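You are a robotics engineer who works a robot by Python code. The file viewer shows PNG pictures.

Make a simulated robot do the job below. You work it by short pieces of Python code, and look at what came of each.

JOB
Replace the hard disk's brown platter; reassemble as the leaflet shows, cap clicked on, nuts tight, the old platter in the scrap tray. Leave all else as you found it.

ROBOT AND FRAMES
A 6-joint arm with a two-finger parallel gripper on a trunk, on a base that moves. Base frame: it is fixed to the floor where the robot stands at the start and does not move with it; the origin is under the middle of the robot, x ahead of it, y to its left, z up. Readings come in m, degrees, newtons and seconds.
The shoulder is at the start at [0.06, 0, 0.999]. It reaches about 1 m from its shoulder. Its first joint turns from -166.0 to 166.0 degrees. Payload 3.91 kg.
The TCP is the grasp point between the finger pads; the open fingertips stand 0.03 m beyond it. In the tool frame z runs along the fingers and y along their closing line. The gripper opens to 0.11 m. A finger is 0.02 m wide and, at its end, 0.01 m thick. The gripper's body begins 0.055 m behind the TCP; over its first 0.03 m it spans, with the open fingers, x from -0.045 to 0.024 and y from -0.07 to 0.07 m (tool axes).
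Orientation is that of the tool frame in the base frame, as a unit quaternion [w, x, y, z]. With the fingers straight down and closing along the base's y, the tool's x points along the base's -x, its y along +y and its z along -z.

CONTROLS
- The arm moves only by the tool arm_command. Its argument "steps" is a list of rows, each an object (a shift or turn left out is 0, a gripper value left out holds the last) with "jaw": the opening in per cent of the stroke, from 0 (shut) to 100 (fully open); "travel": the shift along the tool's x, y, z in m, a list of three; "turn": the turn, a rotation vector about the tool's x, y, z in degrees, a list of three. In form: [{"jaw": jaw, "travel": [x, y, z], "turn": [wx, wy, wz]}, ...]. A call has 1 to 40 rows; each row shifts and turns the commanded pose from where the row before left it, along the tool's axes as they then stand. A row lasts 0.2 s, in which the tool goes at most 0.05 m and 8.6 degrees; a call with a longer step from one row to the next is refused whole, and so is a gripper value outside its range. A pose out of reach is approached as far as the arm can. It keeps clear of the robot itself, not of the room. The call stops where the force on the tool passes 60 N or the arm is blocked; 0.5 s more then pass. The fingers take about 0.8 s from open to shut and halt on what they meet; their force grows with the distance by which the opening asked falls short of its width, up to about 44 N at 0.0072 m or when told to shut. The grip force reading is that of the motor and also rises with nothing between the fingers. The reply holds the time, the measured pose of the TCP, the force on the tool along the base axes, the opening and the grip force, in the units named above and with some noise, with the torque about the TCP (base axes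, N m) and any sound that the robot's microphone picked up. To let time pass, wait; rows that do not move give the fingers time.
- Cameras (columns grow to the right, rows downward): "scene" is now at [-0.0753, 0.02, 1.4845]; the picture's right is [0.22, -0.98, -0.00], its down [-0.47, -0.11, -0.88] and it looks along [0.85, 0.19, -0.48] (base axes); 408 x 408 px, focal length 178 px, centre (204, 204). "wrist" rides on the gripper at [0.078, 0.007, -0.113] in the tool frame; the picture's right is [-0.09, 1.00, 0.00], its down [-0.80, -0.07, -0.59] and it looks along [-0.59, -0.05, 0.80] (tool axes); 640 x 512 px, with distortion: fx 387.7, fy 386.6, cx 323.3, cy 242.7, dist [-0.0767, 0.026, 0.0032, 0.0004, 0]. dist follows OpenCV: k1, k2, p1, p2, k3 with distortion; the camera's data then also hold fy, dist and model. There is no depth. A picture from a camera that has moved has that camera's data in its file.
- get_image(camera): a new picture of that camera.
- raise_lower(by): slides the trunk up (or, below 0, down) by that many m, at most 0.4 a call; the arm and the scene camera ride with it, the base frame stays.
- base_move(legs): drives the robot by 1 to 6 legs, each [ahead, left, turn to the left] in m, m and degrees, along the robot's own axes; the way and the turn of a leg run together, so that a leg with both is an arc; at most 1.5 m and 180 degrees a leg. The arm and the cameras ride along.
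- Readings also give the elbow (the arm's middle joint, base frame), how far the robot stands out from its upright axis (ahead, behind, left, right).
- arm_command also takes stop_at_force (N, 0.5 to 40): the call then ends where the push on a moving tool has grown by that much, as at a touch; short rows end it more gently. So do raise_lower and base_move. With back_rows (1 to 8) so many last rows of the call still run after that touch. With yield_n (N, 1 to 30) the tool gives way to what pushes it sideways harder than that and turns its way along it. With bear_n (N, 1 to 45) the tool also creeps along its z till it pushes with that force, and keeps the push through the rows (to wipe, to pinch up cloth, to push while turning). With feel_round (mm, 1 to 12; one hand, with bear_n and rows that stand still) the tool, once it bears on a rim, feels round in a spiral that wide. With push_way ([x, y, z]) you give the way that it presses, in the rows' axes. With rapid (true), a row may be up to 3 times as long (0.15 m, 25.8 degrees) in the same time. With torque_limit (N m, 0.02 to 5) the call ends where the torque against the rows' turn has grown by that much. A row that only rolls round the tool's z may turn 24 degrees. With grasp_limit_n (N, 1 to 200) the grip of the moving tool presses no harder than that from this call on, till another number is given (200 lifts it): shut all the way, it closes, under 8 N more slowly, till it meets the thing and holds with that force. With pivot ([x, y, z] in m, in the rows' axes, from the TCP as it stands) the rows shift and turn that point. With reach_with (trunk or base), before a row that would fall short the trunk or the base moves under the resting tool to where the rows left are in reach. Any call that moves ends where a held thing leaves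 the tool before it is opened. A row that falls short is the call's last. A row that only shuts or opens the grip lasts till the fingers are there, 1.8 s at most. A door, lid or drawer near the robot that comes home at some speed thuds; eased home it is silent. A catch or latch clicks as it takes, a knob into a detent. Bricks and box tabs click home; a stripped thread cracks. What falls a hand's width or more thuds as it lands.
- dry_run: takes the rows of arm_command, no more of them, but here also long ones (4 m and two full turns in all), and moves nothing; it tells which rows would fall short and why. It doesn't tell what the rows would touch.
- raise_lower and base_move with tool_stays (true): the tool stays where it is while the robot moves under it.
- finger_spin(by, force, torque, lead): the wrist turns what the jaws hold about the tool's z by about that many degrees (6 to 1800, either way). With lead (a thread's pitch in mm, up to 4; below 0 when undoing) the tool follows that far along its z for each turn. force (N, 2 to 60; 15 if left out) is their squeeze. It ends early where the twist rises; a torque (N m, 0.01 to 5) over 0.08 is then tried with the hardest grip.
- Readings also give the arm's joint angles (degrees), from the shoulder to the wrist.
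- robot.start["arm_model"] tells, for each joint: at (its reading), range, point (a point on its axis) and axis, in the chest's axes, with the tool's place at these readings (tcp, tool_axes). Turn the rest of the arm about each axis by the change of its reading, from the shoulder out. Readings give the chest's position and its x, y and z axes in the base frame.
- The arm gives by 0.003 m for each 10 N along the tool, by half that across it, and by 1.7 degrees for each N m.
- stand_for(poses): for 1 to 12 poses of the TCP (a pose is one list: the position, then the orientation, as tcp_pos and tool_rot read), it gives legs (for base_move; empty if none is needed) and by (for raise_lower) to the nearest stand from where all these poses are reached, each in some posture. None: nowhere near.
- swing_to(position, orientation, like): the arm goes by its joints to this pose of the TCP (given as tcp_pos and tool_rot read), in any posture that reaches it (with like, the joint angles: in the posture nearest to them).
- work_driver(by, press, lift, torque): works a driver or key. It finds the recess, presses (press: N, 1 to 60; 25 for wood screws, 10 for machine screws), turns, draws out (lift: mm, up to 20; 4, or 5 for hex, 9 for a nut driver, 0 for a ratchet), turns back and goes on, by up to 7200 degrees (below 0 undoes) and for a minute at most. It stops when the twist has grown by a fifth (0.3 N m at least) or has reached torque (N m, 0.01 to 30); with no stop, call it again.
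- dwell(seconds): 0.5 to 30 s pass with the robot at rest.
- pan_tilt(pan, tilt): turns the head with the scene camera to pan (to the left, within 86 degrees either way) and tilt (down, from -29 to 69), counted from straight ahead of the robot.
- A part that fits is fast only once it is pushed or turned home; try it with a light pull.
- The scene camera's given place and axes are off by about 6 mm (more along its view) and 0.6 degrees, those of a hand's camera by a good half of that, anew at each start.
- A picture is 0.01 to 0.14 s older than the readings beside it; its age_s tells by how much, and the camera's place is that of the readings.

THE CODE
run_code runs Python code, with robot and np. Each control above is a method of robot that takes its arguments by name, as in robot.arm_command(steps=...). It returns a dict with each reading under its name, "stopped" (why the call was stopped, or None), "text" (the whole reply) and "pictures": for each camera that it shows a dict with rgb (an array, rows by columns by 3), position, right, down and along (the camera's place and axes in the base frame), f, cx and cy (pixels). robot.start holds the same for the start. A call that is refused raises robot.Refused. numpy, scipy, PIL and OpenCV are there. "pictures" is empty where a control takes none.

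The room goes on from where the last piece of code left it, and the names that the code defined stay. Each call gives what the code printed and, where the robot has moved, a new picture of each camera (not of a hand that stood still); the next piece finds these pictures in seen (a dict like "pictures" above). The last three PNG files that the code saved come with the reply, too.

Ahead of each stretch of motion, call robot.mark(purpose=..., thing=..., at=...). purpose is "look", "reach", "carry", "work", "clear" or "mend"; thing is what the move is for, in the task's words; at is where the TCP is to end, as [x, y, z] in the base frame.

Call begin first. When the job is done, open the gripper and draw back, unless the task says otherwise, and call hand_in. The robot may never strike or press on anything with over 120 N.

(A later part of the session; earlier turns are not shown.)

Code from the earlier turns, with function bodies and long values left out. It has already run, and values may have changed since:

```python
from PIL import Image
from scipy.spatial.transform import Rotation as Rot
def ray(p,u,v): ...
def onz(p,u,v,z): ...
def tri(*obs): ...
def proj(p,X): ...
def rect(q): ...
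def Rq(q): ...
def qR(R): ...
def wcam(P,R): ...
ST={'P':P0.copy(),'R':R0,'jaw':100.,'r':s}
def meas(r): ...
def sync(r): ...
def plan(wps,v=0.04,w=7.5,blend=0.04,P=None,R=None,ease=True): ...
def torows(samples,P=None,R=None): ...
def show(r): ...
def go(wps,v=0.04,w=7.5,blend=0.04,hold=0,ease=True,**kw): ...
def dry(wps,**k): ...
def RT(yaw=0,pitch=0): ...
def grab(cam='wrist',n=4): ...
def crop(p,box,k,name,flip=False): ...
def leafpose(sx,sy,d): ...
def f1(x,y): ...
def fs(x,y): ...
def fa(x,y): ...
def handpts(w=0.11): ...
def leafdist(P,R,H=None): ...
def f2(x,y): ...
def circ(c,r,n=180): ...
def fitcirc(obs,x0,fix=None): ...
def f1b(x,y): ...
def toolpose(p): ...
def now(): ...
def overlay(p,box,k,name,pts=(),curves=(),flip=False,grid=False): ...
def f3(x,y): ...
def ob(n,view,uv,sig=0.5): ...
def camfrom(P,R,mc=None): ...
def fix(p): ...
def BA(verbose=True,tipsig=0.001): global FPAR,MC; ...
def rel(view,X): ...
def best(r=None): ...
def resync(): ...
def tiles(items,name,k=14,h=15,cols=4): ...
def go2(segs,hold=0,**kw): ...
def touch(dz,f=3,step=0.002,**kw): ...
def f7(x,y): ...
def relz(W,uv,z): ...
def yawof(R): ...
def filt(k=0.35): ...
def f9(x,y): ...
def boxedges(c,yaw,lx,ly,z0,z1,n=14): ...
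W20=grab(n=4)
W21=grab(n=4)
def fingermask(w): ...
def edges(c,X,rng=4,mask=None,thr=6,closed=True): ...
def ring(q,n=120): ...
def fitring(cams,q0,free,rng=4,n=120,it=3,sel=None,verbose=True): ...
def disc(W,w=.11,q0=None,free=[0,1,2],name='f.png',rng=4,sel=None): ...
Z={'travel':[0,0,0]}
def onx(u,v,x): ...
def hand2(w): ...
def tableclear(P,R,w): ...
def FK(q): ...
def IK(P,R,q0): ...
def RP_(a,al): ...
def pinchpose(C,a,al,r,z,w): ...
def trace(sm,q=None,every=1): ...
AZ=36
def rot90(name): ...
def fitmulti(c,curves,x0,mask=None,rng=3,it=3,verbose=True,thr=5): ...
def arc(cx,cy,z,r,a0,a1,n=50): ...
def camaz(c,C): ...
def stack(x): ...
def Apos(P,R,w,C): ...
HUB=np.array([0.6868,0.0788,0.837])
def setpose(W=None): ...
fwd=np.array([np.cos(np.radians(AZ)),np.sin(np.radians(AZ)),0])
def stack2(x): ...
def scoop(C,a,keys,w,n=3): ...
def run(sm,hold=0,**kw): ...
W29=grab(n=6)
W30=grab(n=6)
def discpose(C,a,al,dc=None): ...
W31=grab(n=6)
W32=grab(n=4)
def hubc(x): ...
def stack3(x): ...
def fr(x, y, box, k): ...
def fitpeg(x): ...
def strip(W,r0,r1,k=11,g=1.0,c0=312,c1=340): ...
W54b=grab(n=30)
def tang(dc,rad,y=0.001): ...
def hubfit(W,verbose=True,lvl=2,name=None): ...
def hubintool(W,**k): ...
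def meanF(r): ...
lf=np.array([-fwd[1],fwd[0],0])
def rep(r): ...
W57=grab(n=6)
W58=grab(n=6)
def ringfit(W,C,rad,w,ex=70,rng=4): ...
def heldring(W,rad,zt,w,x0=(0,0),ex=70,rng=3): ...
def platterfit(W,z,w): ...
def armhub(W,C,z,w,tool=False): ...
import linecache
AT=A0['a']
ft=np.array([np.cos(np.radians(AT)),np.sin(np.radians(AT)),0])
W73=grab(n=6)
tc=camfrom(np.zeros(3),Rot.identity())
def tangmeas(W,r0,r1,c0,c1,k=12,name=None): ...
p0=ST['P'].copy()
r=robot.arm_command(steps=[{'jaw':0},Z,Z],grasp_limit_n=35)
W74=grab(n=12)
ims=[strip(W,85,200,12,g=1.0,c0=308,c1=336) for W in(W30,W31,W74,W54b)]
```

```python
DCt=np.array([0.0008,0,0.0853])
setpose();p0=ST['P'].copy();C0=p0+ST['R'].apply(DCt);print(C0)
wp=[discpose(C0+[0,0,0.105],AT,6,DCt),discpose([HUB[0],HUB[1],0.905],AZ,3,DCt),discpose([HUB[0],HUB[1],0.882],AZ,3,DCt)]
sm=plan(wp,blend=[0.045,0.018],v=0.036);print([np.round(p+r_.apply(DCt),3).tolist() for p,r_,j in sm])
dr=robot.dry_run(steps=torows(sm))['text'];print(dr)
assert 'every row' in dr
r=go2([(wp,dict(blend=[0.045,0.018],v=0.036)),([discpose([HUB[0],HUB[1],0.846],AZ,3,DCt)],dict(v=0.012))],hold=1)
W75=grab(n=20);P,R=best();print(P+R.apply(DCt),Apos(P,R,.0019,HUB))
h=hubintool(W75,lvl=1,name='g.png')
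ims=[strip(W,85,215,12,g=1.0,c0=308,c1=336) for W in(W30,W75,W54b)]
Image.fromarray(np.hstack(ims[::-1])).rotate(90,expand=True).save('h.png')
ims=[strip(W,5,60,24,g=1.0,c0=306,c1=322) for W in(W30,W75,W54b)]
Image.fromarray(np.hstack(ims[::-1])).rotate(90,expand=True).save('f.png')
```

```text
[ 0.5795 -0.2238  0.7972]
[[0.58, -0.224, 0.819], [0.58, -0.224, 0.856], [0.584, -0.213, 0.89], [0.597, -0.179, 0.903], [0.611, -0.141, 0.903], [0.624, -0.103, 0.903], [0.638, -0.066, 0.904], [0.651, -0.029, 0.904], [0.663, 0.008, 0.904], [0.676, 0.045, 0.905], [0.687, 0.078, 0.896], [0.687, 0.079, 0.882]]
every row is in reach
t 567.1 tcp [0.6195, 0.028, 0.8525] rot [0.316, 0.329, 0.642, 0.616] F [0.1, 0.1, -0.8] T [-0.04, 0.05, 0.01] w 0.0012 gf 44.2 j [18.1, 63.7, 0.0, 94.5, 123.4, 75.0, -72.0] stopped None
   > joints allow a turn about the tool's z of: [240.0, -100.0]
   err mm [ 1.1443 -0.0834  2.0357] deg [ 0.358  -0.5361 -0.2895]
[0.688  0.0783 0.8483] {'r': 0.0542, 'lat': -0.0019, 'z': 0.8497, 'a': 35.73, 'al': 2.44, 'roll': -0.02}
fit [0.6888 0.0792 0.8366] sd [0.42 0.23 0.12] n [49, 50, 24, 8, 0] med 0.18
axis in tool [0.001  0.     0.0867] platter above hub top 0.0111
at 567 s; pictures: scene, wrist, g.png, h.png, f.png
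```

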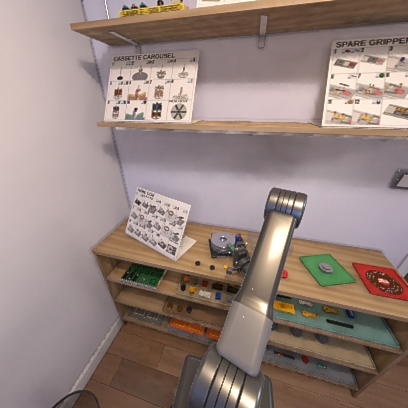

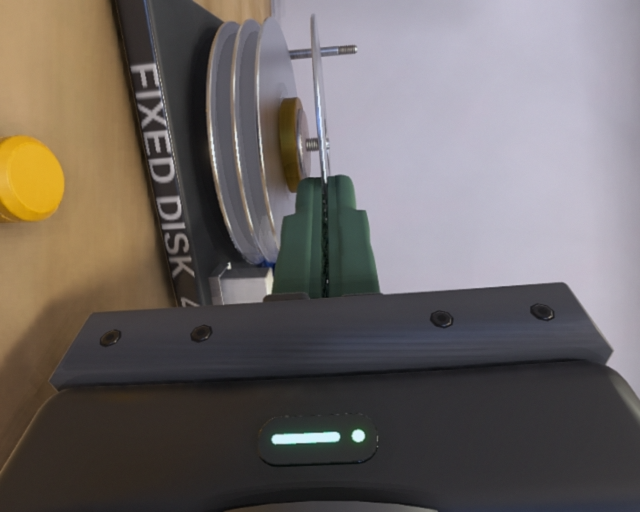

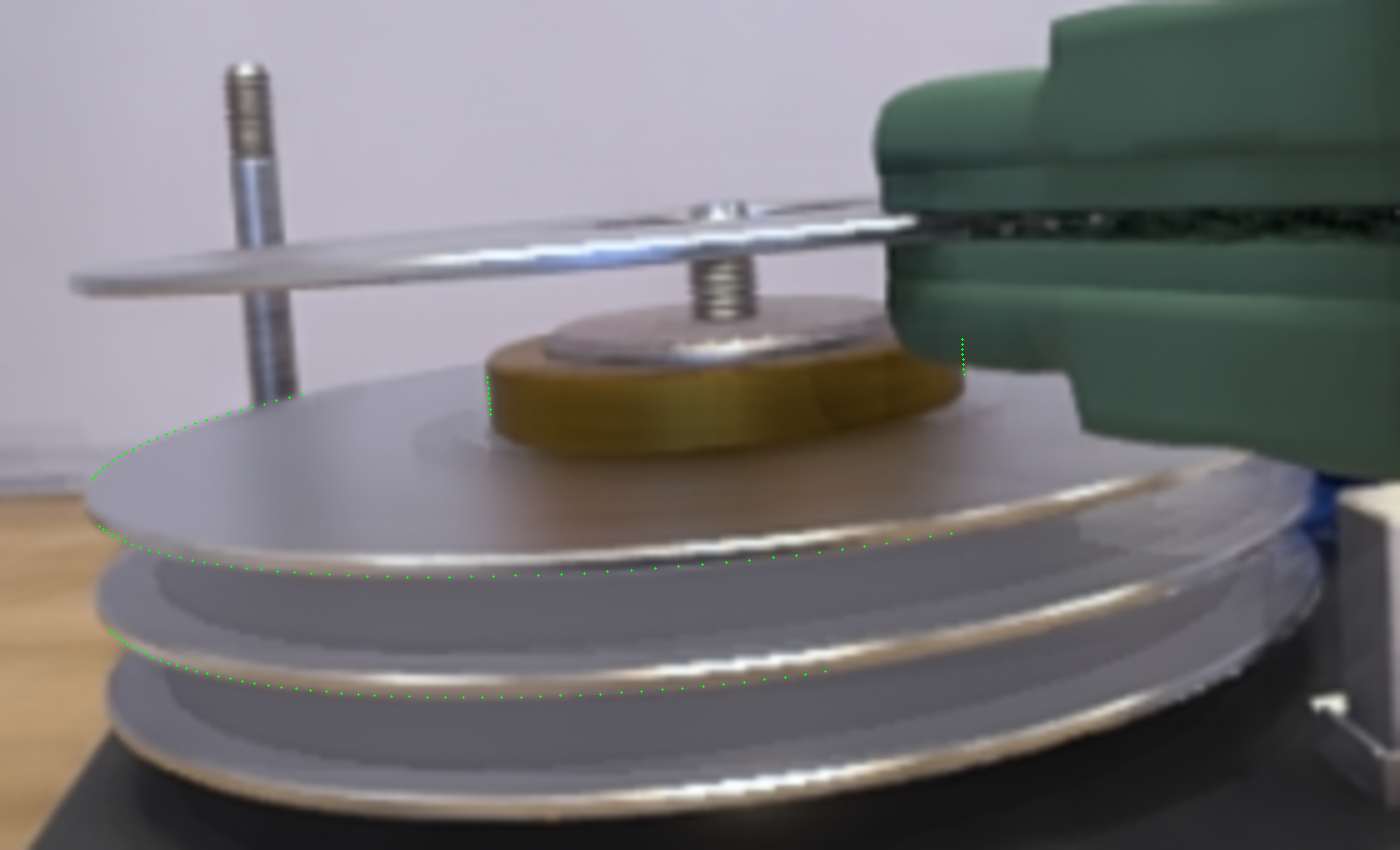

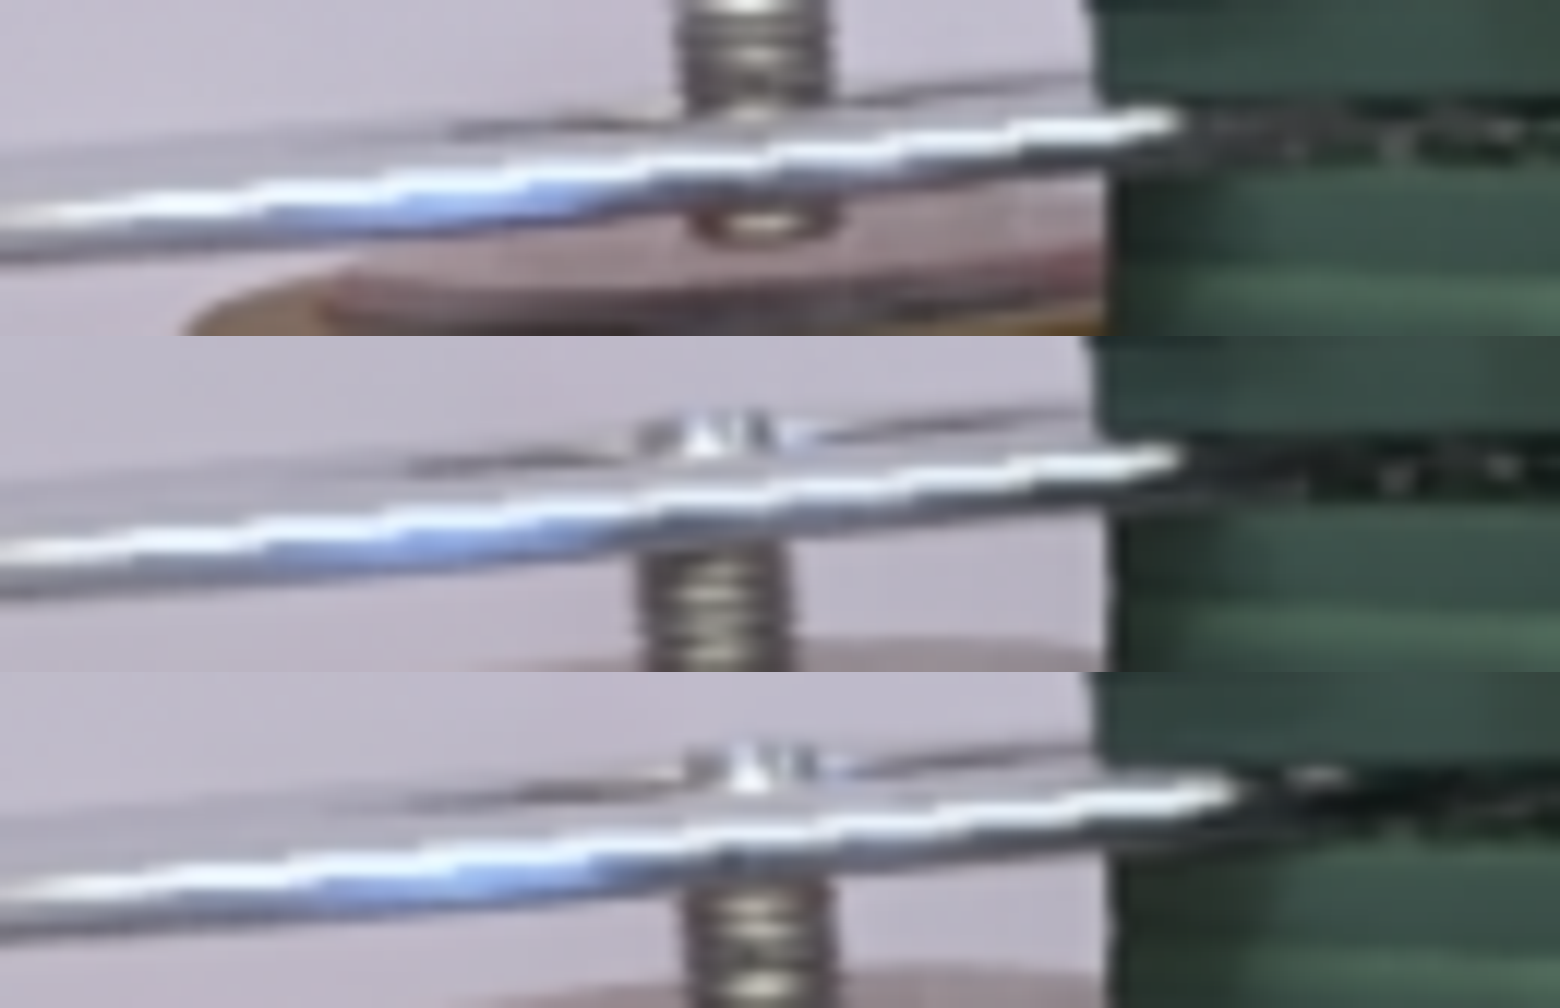

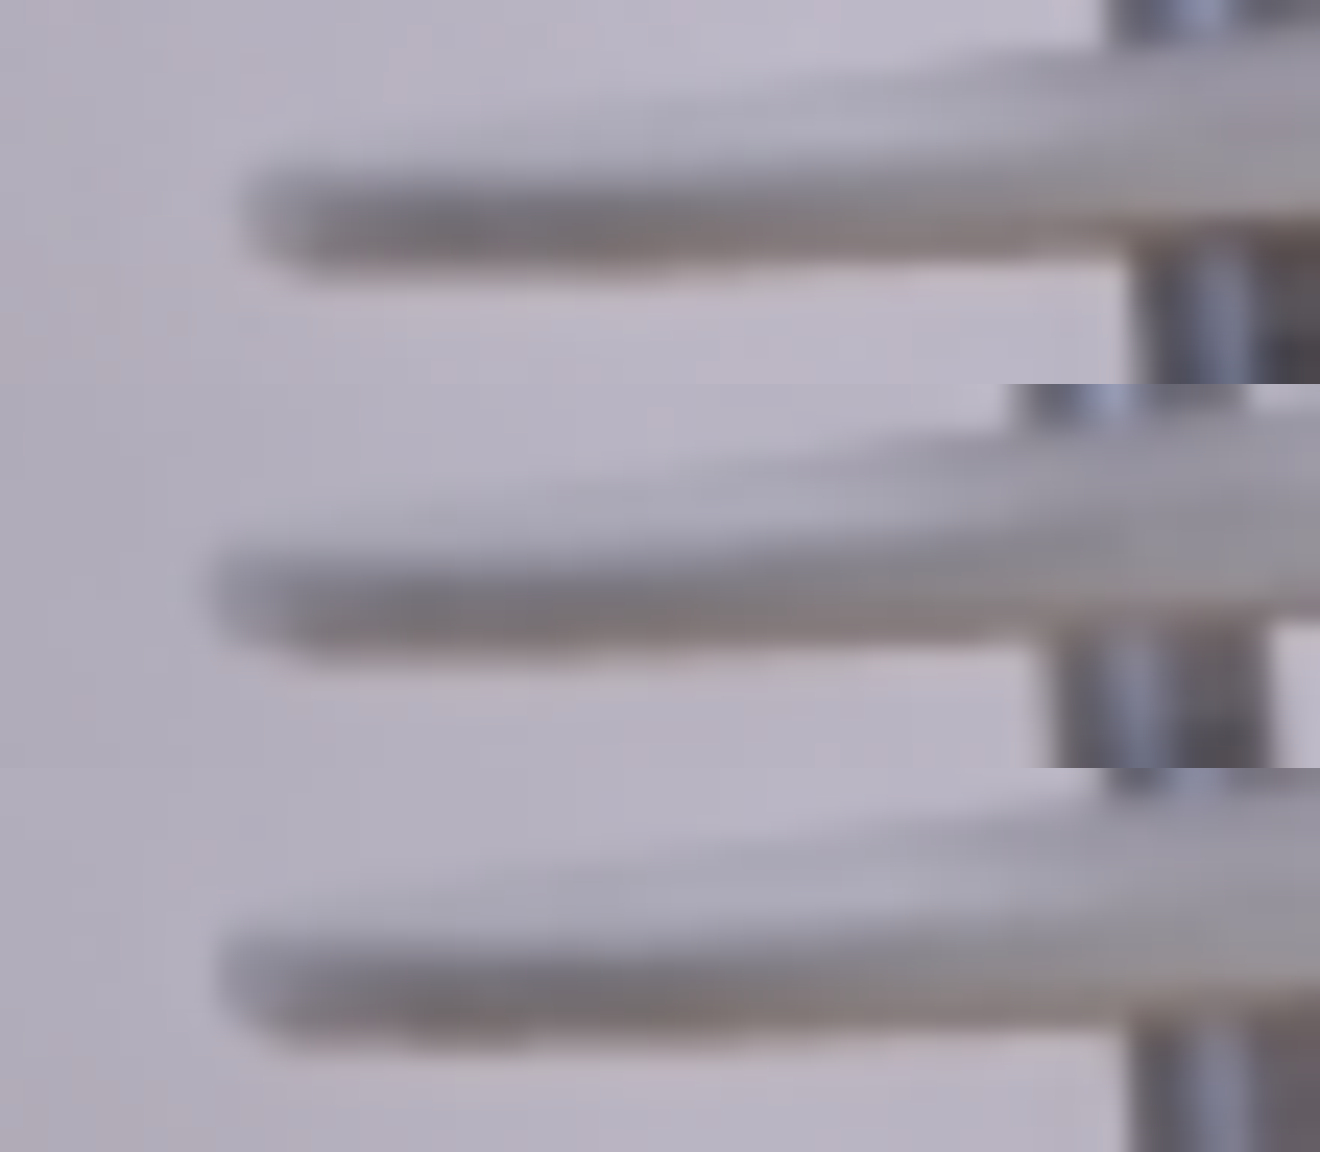

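```python
DCt=np.array([0.001,0,0.0848])
setpose();R_=ST['R'];C0=ST['P']+R_.apply(DCt);al0=Apos(ST['P'],R_,.0019,HUB)['al']
def posefor(C,al):
    R=Rot.from_rotvec(np.radians(al-al0)*R_.apply([1,0,0]))*R_;return (C-R.apply(DCt),R,0.)
sm=[posefor(C0+fwd*0.0022*t-[0,0,0.0068*t],al0+(4.2-al0)*t) for t in (0.34,0.67,1)]
r=run(sm,hold=1)
W76=grab(n=10);h=hubintool(W76,lvl=1,name='g.png');print(Apos(*best(),.0019,HUB))
```

```text
t 568.1 tcp [0.6217, 0.0302, 0.8479] rot [0.31, 0.331, 0.655, 0.605] F [-0.4, -0.3, 0.0] T [-0.05, 0.07, -0.01] w 0.0012 gf 43.7 j [17.7, 63.4, 0.0, 94.1, 122.7, 72.8, -71.5] stopped None
   > joints allow a turn about the tool's z of: [240.0, -100.0]
   err mm [0.5077 0.895  0.1151] deg [-0.3468 -0.0294  0.357 ]
fit [0.6933 0.0801 0.8353] sd [0.48 0.24 0.14] n [50, 50, 25, 8, 0] med 0.25
axis in tool [-0.0014 -0.      0.088 ] platter above hub top 0.004
{'r': 0.0512, 'lat': -0.0012, 'z': 0.8437, 'a': 36.07, 'al': 4.36, 'roll': -0.31}
at 568 s; pictures: scene, wrist, g.png
```

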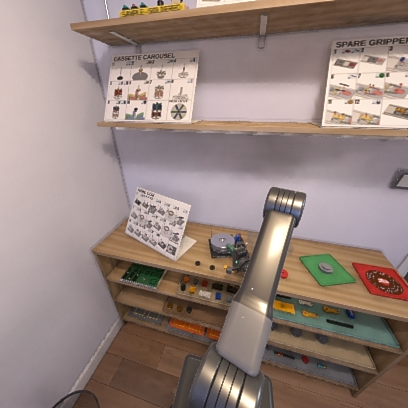

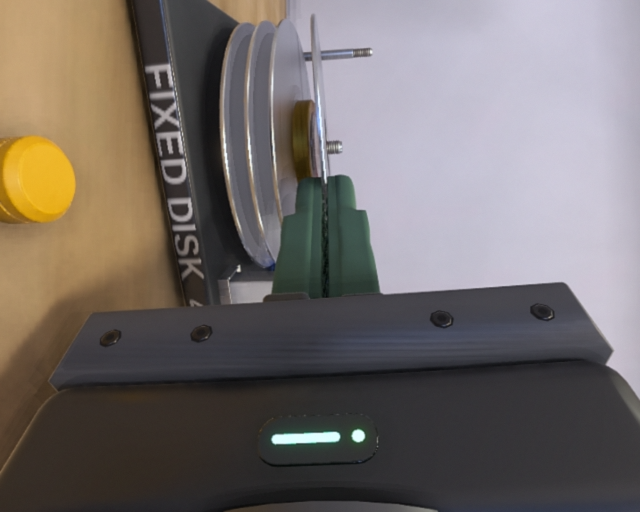

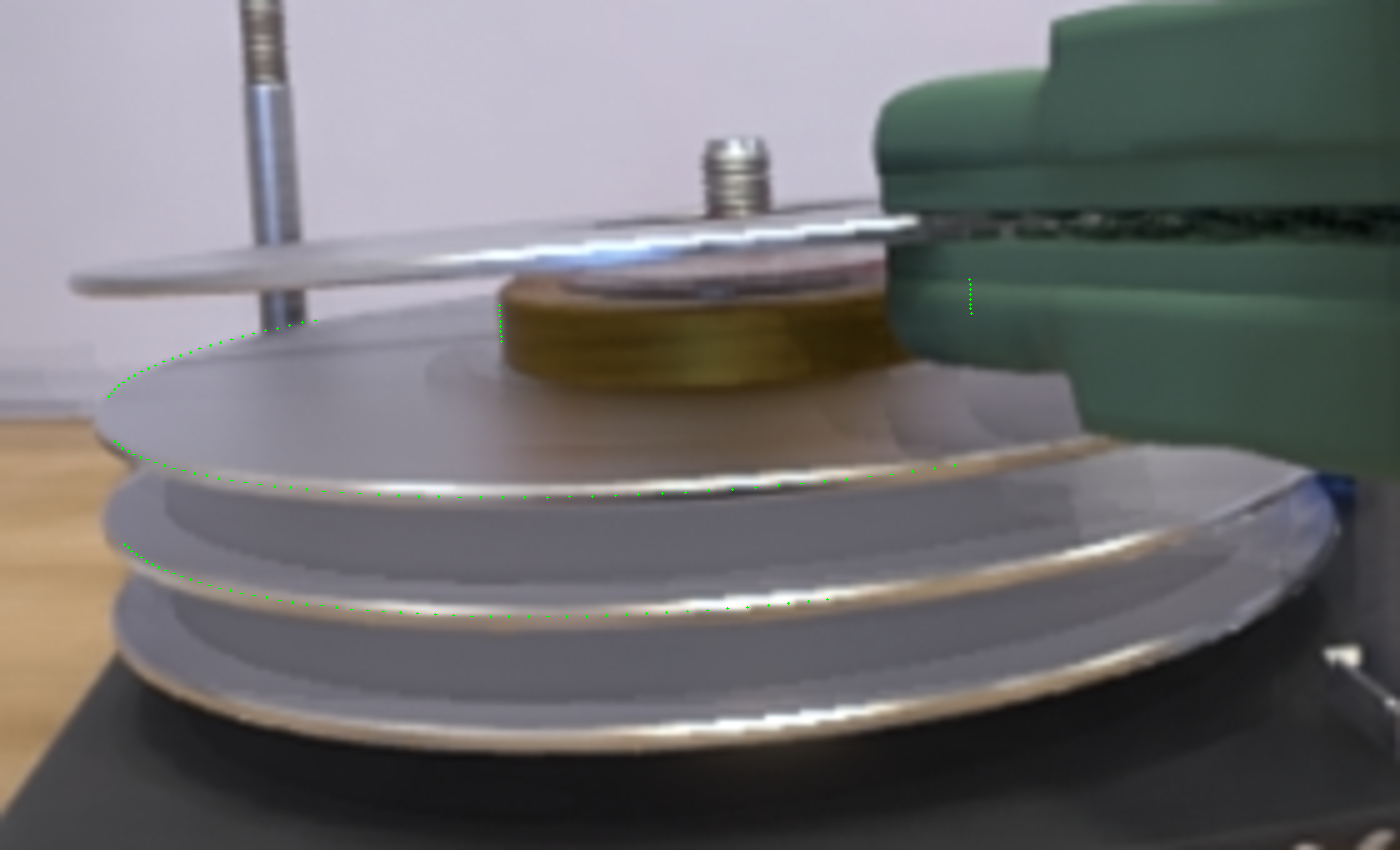

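```python
HUB0=HUB.copy()
for g in ([0.6868,0.0788,0.8355],[0.6885,0.0795,0.8355],[0.688,0.079,0.835]):
    HUB=np.array(g);h=hubintool(W76,lvl=1,name='g.png')
HUB=HUB0.copy()
for X in ([0.001,0,.0848],[0,0,.0848],[0.001,0,.083],[0.001,0,.0867],[0,0,.0821]): print(X,proj(tc,[np.array(X)+[0,0.005,0]]))
def studrow(W,c0,c1):
    I=W['rgb'][130:165,c0:c1].astype(float);s=(I[...,2]-I[...,1]).mean(1);g=I.mean((1,2))
    return np.round(g,0)
print(studrow(W76,332,338));print(studrow(W30,331,336))
```

```text
fit [0.6892 0.0786 0.8356] sd [0.4  0.21 0.11] n [50, 50, 25, 8, 0] med 0.14
axis in tool [-0.0002  0.      0.0837] platter above hub top 0.004
fit [0.6933 0.0801 0.8353] sd [0.48 0.24 0.14] n [50, 50, 25, 8, 0] med 0.25
axis in tool [-0.0014  0.      0.088 ] platter above hub top 0.004
fit [0.6892 0.0786 0.8356] sd [0.4  0.21 0.11] n [50, 50, 25, 8, 0] med 0.14
axis in tool [-0.0002 -0.      0.0837] platter above hub top 0.004
[0.001, 0, 0.0848] [[334.3644 144.0798]]
[0, 0, 0.0848] [[334.5018 145.7745]]
[0.001, 0, 0.083] [[334.4426 145.3637]]
[0.001, 0, 0.0867] [[334.2831 142.7438]]
[0, 0, 0.0821] [[334.6205 147.7203]]
[196. 196. 196. 196. 196. 196. 196. 196. 196. 193. 163. 111.  96. 103. 121. 146. 162. 162. 152. 129. 110.  96.  94. 124. 181. 200. 200. 199. 199. 199. 199.
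 199. 199. 199. 199.]
[194. 193. 192. 193. 193. 193. 193. 193. 193. 193. 182. 137. 106. 106. 117. 131. 146. 154. 150. 134. 117. 105.  94. 103. 157. 197. 199. 197. 197. 197. 196.
 196. 195. 195. 195.]
at 568 s; pictures: g.png
```

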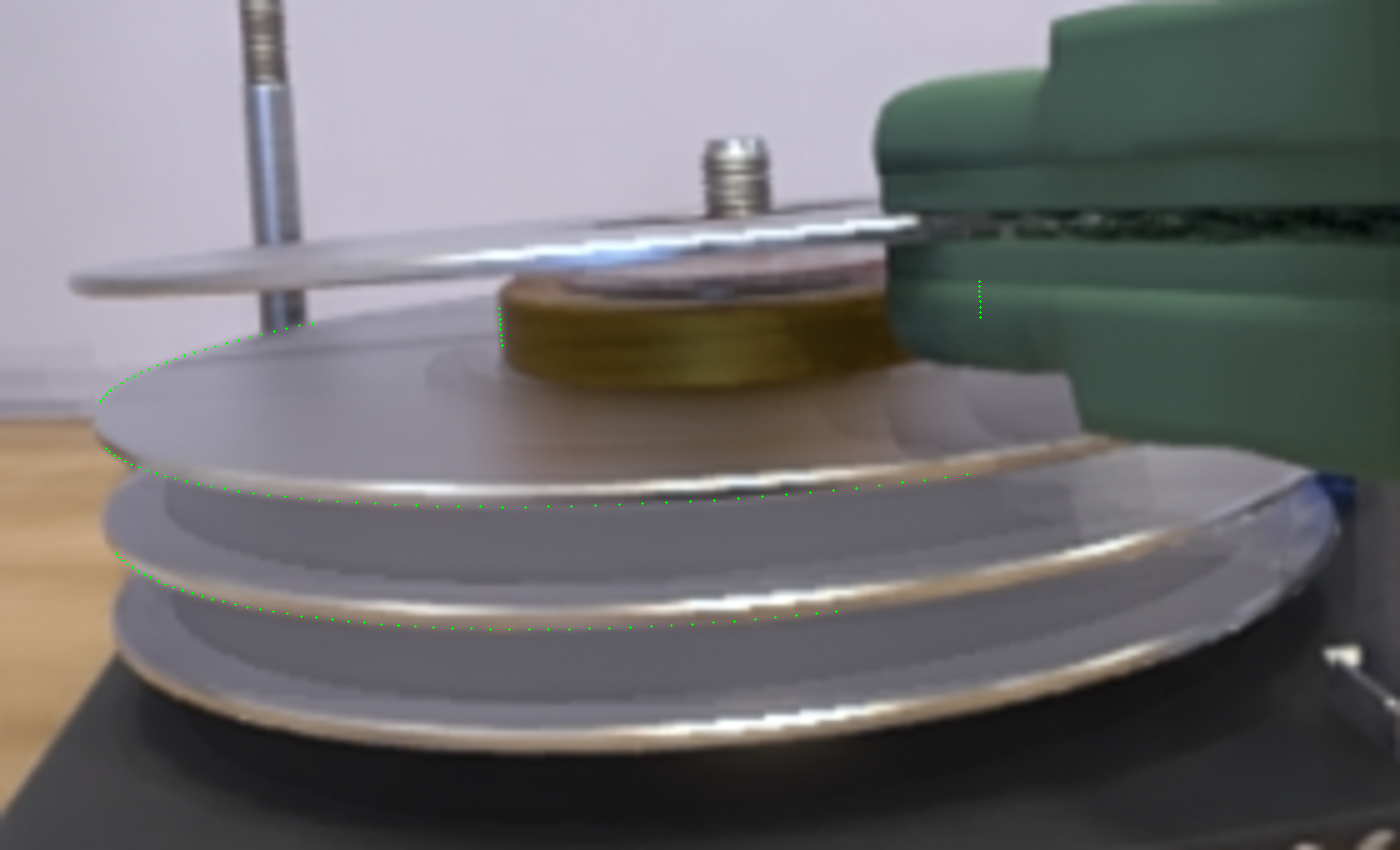

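```python
p0=ST['P'].copy();d=-lf*0.0012-fwd*0.0005
r=run([(p0+d*0.6-[0,0,0.0005],ST['R'],0.),(p0+d-[0,0,0.001],ST['R'],0.)]+[(p0+d-[0,0,0.001+0.0008*i],ST['R'],0.) for i in (1,2,3)],hold=3,stop_at_force=2.5)
F=rep(r)
W77=grab(n=10);print(Apos(*best(),.0019,HUB))
HUB=np.array([0.6875,0.0788,0.8355]);h=hubintool(W77,lvl=1,name='g.png');HUB=HUB0.copy();print(studrow(W77,332,338))
```

```text
t 569.9 tcp [0.6223, 0.0301, 0.8446] rot [0.31, 0.332, 0.654, 0.605] F [0.3, 0.2, -0.6] T [-0.01, -0.01, 0.04] w 0.0012 gf 43.5 j [17.8, 63.8, 0.0, 93.8, 122.7, 73.0, -71.6] stopped None
   > mean force: [0.08, 0.27, -0.19]
   > joints allow a turn about the tool's z of: [240.0, -100.0]
   err mm [0.8069 2.0597 0.2151] deg [-0.2419  0.0044  0.2441]
fwd,left,up 0.22 0.17 -0.19
{'r': 0.0511, 'lat': -0.0024, 'z': 0.8405, 'a': 35.95, 'al': 4.35, 'roll': -0.2}
fit [0.69   0.0784 0.8353] sd [0.41 0.22 0.11] n [47, 50, 25, 8, 0] med 0.19
axis in tool [ 0.0011 -0.      0.0844] platter above hub top 0.0011
[192. 192. 192. 192. 191. 192. 193. 181. 139. 103.  96. 105. 123. 142. 148. 142. 126. 109.  98.  92. 102. 143. 184. 194. 194. 194. 194. 195. 194. 194. 194.
 195. 194. 194. 194.]
at 570 s; pictures: scene, wrist, g.png
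```

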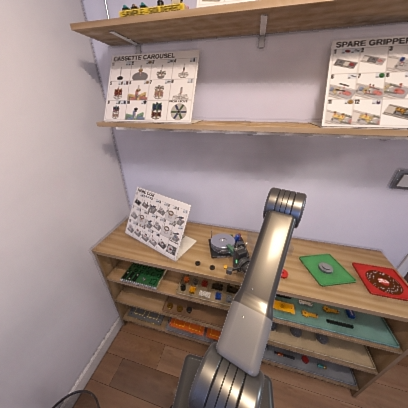

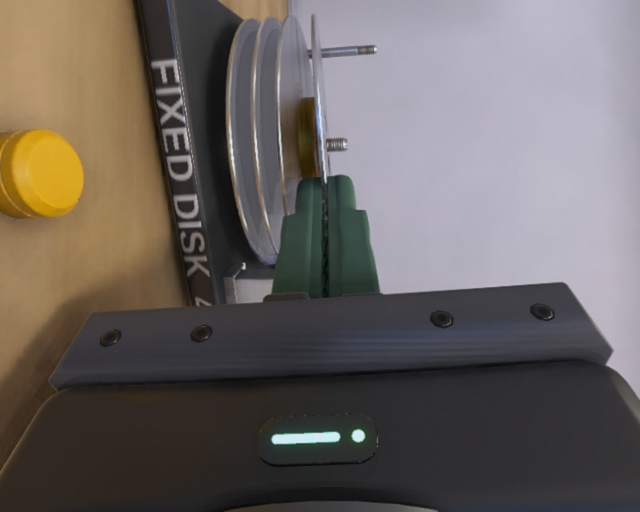

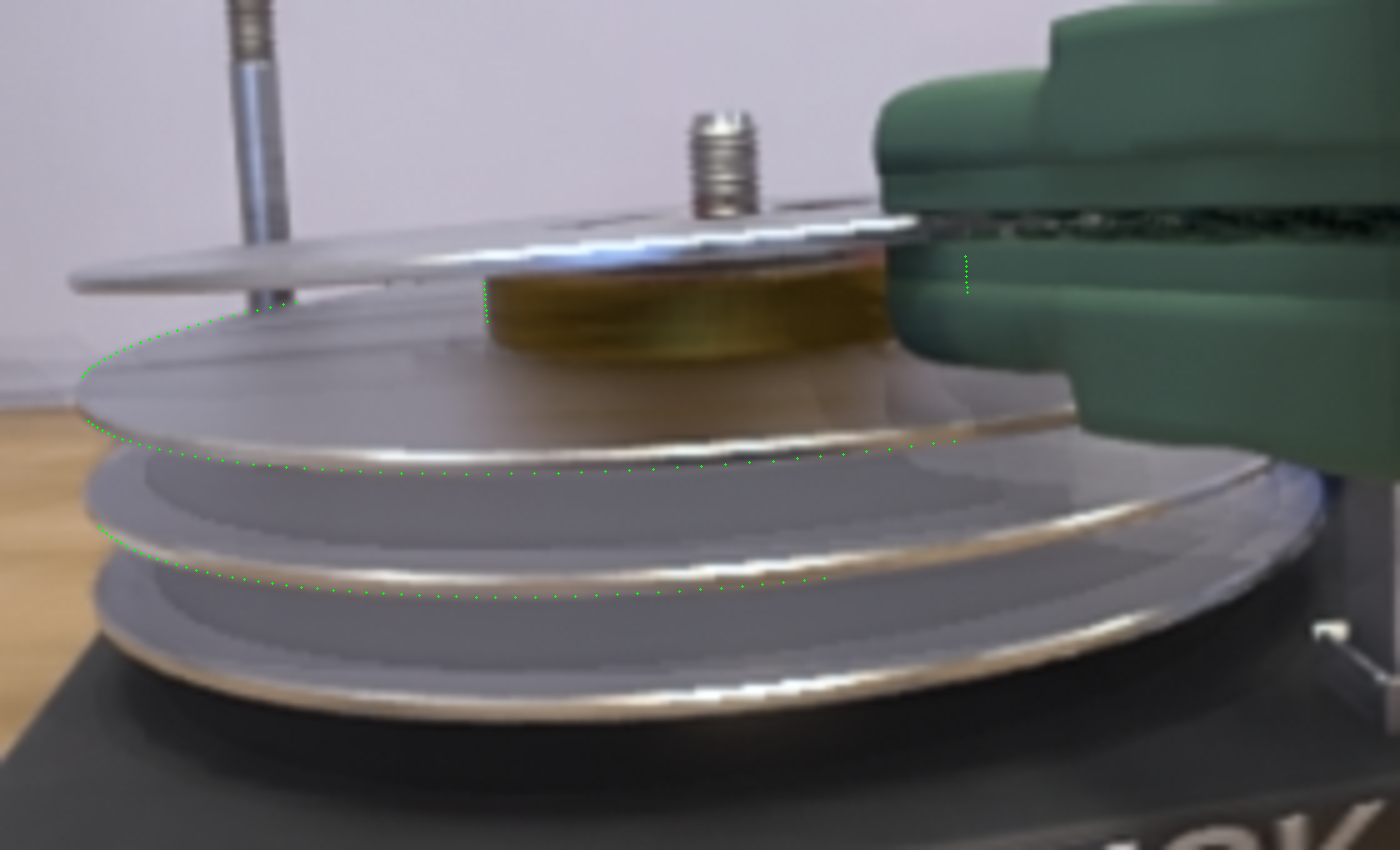

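```python
robot.mark(purpose='clear',thing='top platter',at=[float(x) for x in ST['P']-fwd*0.02])
r=robot.arm_command(steps=[{'jaw':5.8},Z]);ST['jaw']=5.8;ST['r']=r;show(r)
W78=grab(n=4)
r=go([(ST['P']-fwd*0.020,ST['R'])],v=0.003,hold=1)
W79=grab(n=10);c=fix(W79)
HUB=np.array([0.6875,0.0788,0.8358]);x,Pc,Rc=hubfit(W79,lvl=1);HUB=HUB0.copy()
overlay(W79,(220,0,370,280),5,'f.png',curves=[proj(c,circ([x[0],x[1],x[2]],.065,100))]);rot90('f.png')
crop(W79,(290,70,350,190),12,'g.png');rot90('g.png')
```

```text
t 570.7 tcp [0.622, 0.0297, 0.8444] rot [0.309, 0.332, 0.654, 0.606] F [-0.5, 0.7, -1.1] T [0.01, 0.03, 0.01] w 0.0055 gf 0.4 j [17.9, 63.8, 0.0, 93.8, 122.6, 73.0, -71.5] stopped None
   > mean force: [-0.23, -0.05, 0.06]
   > joints allow a turn about the tool's z of: [240.0, -100.0]
t 572.8 tcp [0.607, 0.0169, 0.8445] rot [0.309, 0.332, 0.654, 0.606] F [-0.9, -1.2, 0.3] T [-0.01, -0.02, -0.01] w 0.0055 gf 0.1 j [19.9, 63.6, 0.0, 95.6, 121.0, 74.5, -72.6] stopped None
   > joints allow a turn about the tool's z of: [240.0, -100.0]
   err mm [1.6872 0.6154 0.1151] deg [-0.1289  0.0408  0.349 ]
fit [0.6975 0.0846 0.8351] sd [0.54 0.29 0.13] n [49, 50, 24, 0, 2] med 0.46
at 573 s; pictures: scene, wrist, f.png, g.png
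```

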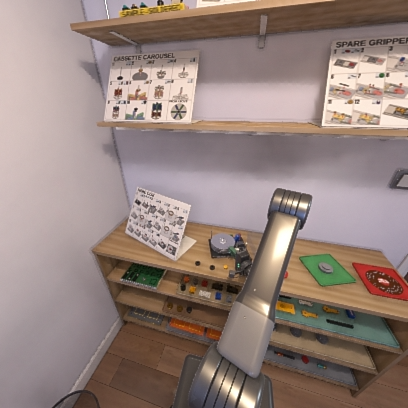

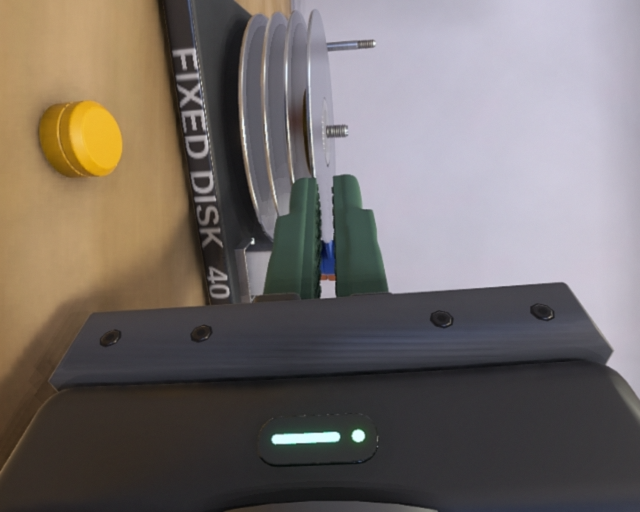

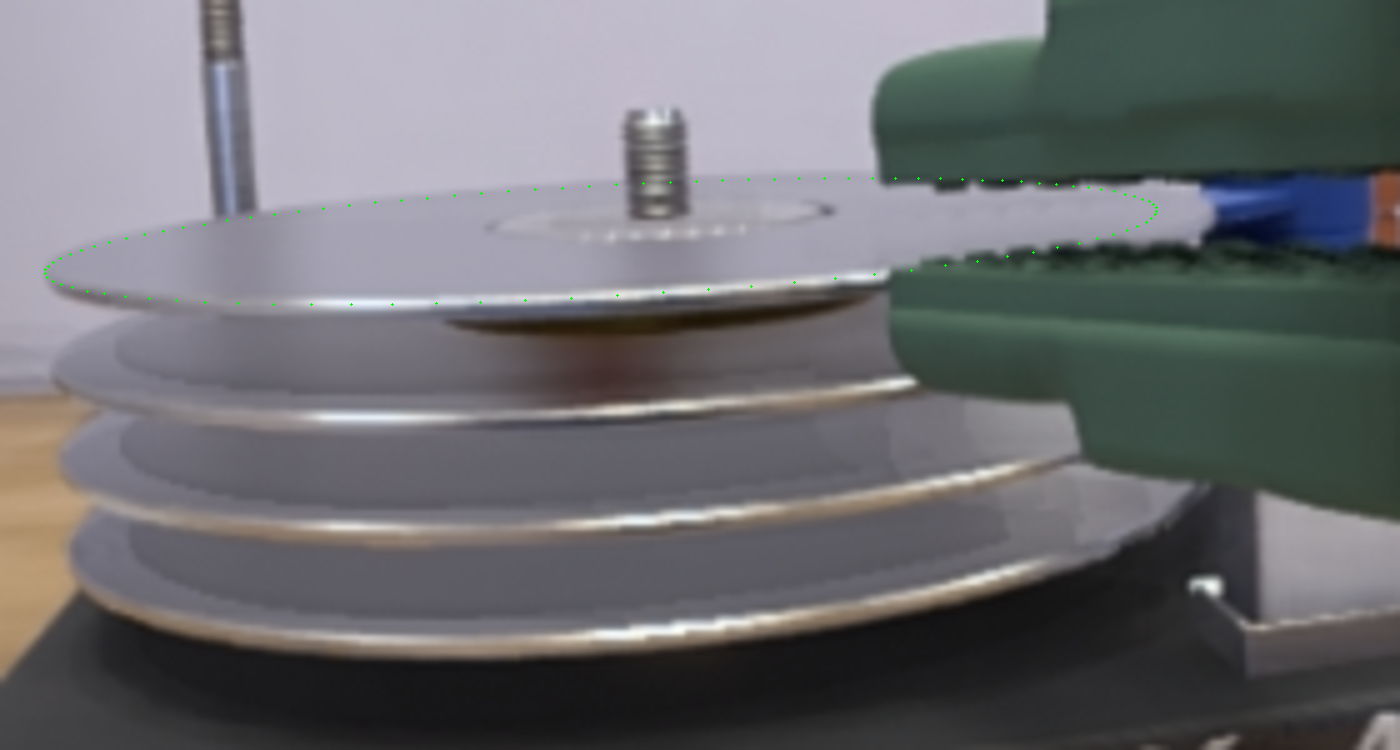

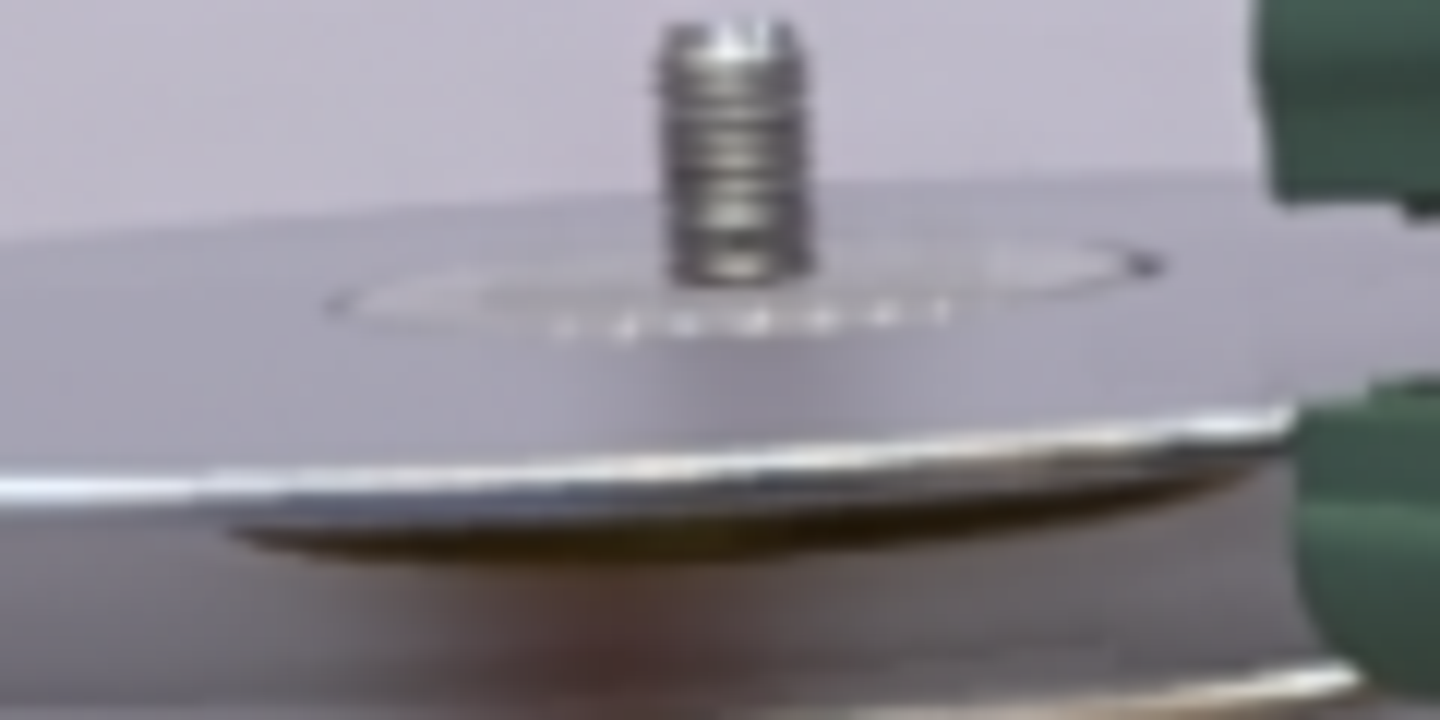

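```python
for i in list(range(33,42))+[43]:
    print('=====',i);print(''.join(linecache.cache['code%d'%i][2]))
A=overlay(W20,(260,110,400,260),5,None);B=overlay(W21,(260,110,400,260),5,None)
Image.fromarray(np.hstack([A,B])).save('b.png')
print(toolpose(W20)[0],toolpose(W21)[0])
```

```text
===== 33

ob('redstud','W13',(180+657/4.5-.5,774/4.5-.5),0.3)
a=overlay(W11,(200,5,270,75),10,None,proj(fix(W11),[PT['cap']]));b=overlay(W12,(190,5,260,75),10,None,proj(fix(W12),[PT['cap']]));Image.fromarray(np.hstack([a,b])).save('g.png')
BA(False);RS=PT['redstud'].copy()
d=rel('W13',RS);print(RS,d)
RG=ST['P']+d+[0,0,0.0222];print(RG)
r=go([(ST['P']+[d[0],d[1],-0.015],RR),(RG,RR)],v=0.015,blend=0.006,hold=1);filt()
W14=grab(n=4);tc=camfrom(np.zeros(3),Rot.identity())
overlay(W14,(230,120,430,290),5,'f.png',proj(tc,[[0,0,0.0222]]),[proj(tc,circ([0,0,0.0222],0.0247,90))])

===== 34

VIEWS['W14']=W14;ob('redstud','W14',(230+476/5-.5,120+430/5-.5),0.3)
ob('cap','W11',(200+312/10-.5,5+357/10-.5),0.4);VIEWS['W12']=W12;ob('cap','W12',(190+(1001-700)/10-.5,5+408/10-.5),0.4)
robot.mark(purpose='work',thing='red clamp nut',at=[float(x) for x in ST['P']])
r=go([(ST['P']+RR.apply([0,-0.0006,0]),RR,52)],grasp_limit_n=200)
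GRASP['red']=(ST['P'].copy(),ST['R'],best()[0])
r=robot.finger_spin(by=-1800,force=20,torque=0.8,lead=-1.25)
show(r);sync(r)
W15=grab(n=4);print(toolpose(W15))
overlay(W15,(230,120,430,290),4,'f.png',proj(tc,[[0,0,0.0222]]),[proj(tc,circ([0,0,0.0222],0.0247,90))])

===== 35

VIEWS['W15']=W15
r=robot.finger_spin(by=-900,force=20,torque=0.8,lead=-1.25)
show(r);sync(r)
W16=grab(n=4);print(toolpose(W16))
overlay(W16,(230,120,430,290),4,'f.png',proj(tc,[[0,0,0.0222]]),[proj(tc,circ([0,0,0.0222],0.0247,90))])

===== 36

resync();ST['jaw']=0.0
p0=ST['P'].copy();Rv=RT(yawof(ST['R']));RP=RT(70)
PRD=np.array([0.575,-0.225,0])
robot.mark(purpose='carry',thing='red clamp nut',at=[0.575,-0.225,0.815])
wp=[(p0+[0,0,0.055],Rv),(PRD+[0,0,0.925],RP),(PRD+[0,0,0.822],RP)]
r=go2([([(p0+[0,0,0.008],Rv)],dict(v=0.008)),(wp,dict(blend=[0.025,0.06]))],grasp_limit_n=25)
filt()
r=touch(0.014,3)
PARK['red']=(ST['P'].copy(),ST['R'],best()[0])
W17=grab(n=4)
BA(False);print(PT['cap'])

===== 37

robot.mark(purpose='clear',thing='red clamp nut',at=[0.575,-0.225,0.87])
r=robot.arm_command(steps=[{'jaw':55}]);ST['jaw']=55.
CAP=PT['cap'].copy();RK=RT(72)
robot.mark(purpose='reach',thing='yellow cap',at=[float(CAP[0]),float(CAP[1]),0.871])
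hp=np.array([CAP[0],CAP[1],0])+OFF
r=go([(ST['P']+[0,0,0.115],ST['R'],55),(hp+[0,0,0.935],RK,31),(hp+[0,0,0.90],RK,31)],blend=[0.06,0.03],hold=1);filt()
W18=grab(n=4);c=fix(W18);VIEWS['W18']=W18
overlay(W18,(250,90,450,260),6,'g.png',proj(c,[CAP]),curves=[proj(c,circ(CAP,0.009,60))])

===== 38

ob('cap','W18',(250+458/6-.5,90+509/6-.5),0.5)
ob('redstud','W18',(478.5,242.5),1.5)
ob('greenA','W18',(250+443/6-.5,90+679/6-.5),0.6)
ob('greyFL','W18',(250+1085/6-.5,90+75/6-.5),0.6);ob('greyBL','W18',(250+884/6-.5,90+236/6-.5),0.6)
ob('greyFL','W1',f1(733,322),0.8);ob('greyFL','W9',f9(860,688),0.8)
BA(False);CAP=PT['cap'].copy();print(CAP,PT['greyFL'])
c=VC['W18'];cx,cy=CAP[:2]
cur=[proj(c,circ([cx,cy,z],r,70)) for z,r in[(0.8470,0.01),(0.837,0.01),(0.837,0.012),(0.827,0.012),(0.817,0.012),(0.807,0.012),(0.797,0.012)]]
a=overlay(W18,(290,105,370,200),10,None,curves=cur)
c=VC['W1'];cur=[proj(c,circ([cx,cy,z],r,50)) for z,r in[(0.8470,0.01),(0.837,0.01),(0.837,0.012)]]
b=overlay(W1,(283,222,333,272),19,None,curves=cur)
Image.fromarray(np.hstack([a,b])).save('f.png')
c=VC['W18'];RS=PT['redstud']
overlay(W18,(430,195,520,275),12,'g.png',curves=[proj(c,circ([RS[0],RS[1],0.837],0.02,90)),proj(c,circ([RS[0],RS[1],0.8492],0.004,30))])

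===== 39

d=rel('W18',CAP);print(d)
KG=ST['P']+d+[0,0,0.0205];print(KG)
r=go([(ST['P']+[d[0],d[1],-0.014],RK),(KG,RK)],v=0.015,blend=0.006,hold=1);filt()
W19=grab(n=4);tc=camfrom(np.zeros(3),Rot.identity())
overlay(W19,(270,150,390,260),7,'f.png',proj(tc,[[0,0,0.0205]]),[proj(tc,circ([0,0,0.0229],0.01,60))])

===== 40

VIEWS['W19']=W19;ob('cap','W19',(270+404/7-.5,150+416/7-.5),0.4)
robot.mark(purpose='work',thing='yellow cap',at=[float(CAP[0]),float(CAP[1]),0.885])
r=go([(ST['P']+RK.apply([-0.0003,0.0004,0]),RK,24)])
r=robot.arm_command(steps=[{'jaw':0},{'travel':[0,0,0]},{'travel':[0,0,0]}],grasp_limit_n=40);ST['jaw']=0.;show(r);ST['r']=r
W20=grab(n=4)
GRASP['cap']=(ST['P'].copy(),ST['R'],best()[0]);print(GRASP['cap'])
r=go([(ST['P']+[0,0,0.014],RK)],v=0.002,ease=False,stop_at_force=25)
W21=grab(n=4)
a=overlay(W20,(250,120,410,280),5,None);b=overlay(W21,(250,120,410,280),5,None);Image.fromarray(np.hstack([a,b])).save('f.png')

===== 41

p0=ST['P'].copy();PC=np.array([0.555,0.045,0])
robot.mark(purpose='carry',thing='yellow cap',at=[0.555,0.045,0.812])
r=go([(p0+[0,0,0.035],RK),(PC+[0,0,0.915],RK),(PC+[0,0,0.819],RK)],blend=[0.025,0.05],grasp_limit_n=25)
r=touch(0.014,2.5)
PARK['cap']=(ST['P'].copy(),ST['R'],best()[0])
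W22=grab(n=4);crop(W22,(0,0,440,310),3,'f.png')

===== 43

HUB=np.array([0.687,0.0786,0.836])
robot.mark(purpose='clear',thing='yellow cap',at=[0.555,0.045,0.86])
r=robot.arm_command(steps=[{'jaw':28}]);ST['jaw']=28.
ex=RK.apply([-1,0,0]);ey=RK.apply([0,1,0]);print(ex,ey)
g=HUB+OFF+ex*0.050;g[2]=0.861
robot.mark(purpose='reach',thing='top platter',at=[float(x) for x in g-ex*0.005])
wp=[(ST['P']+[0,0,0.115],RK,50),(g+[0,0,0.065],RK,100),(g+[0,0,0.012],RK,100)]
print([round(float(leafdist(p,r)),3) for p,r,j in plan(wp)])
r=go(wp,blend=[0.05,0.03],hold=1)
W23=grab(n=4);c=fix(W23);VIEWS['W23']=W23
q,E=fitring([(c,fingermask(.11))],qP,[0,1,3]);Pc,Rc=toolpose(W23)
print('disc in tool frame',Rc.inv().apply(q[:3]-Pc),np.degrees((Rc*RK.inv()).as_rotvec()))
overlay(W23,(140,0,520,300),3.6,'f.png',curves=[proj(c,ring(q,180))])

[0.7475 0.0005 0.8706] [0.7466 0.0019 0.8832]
at 573 s; pictures: b.png
```

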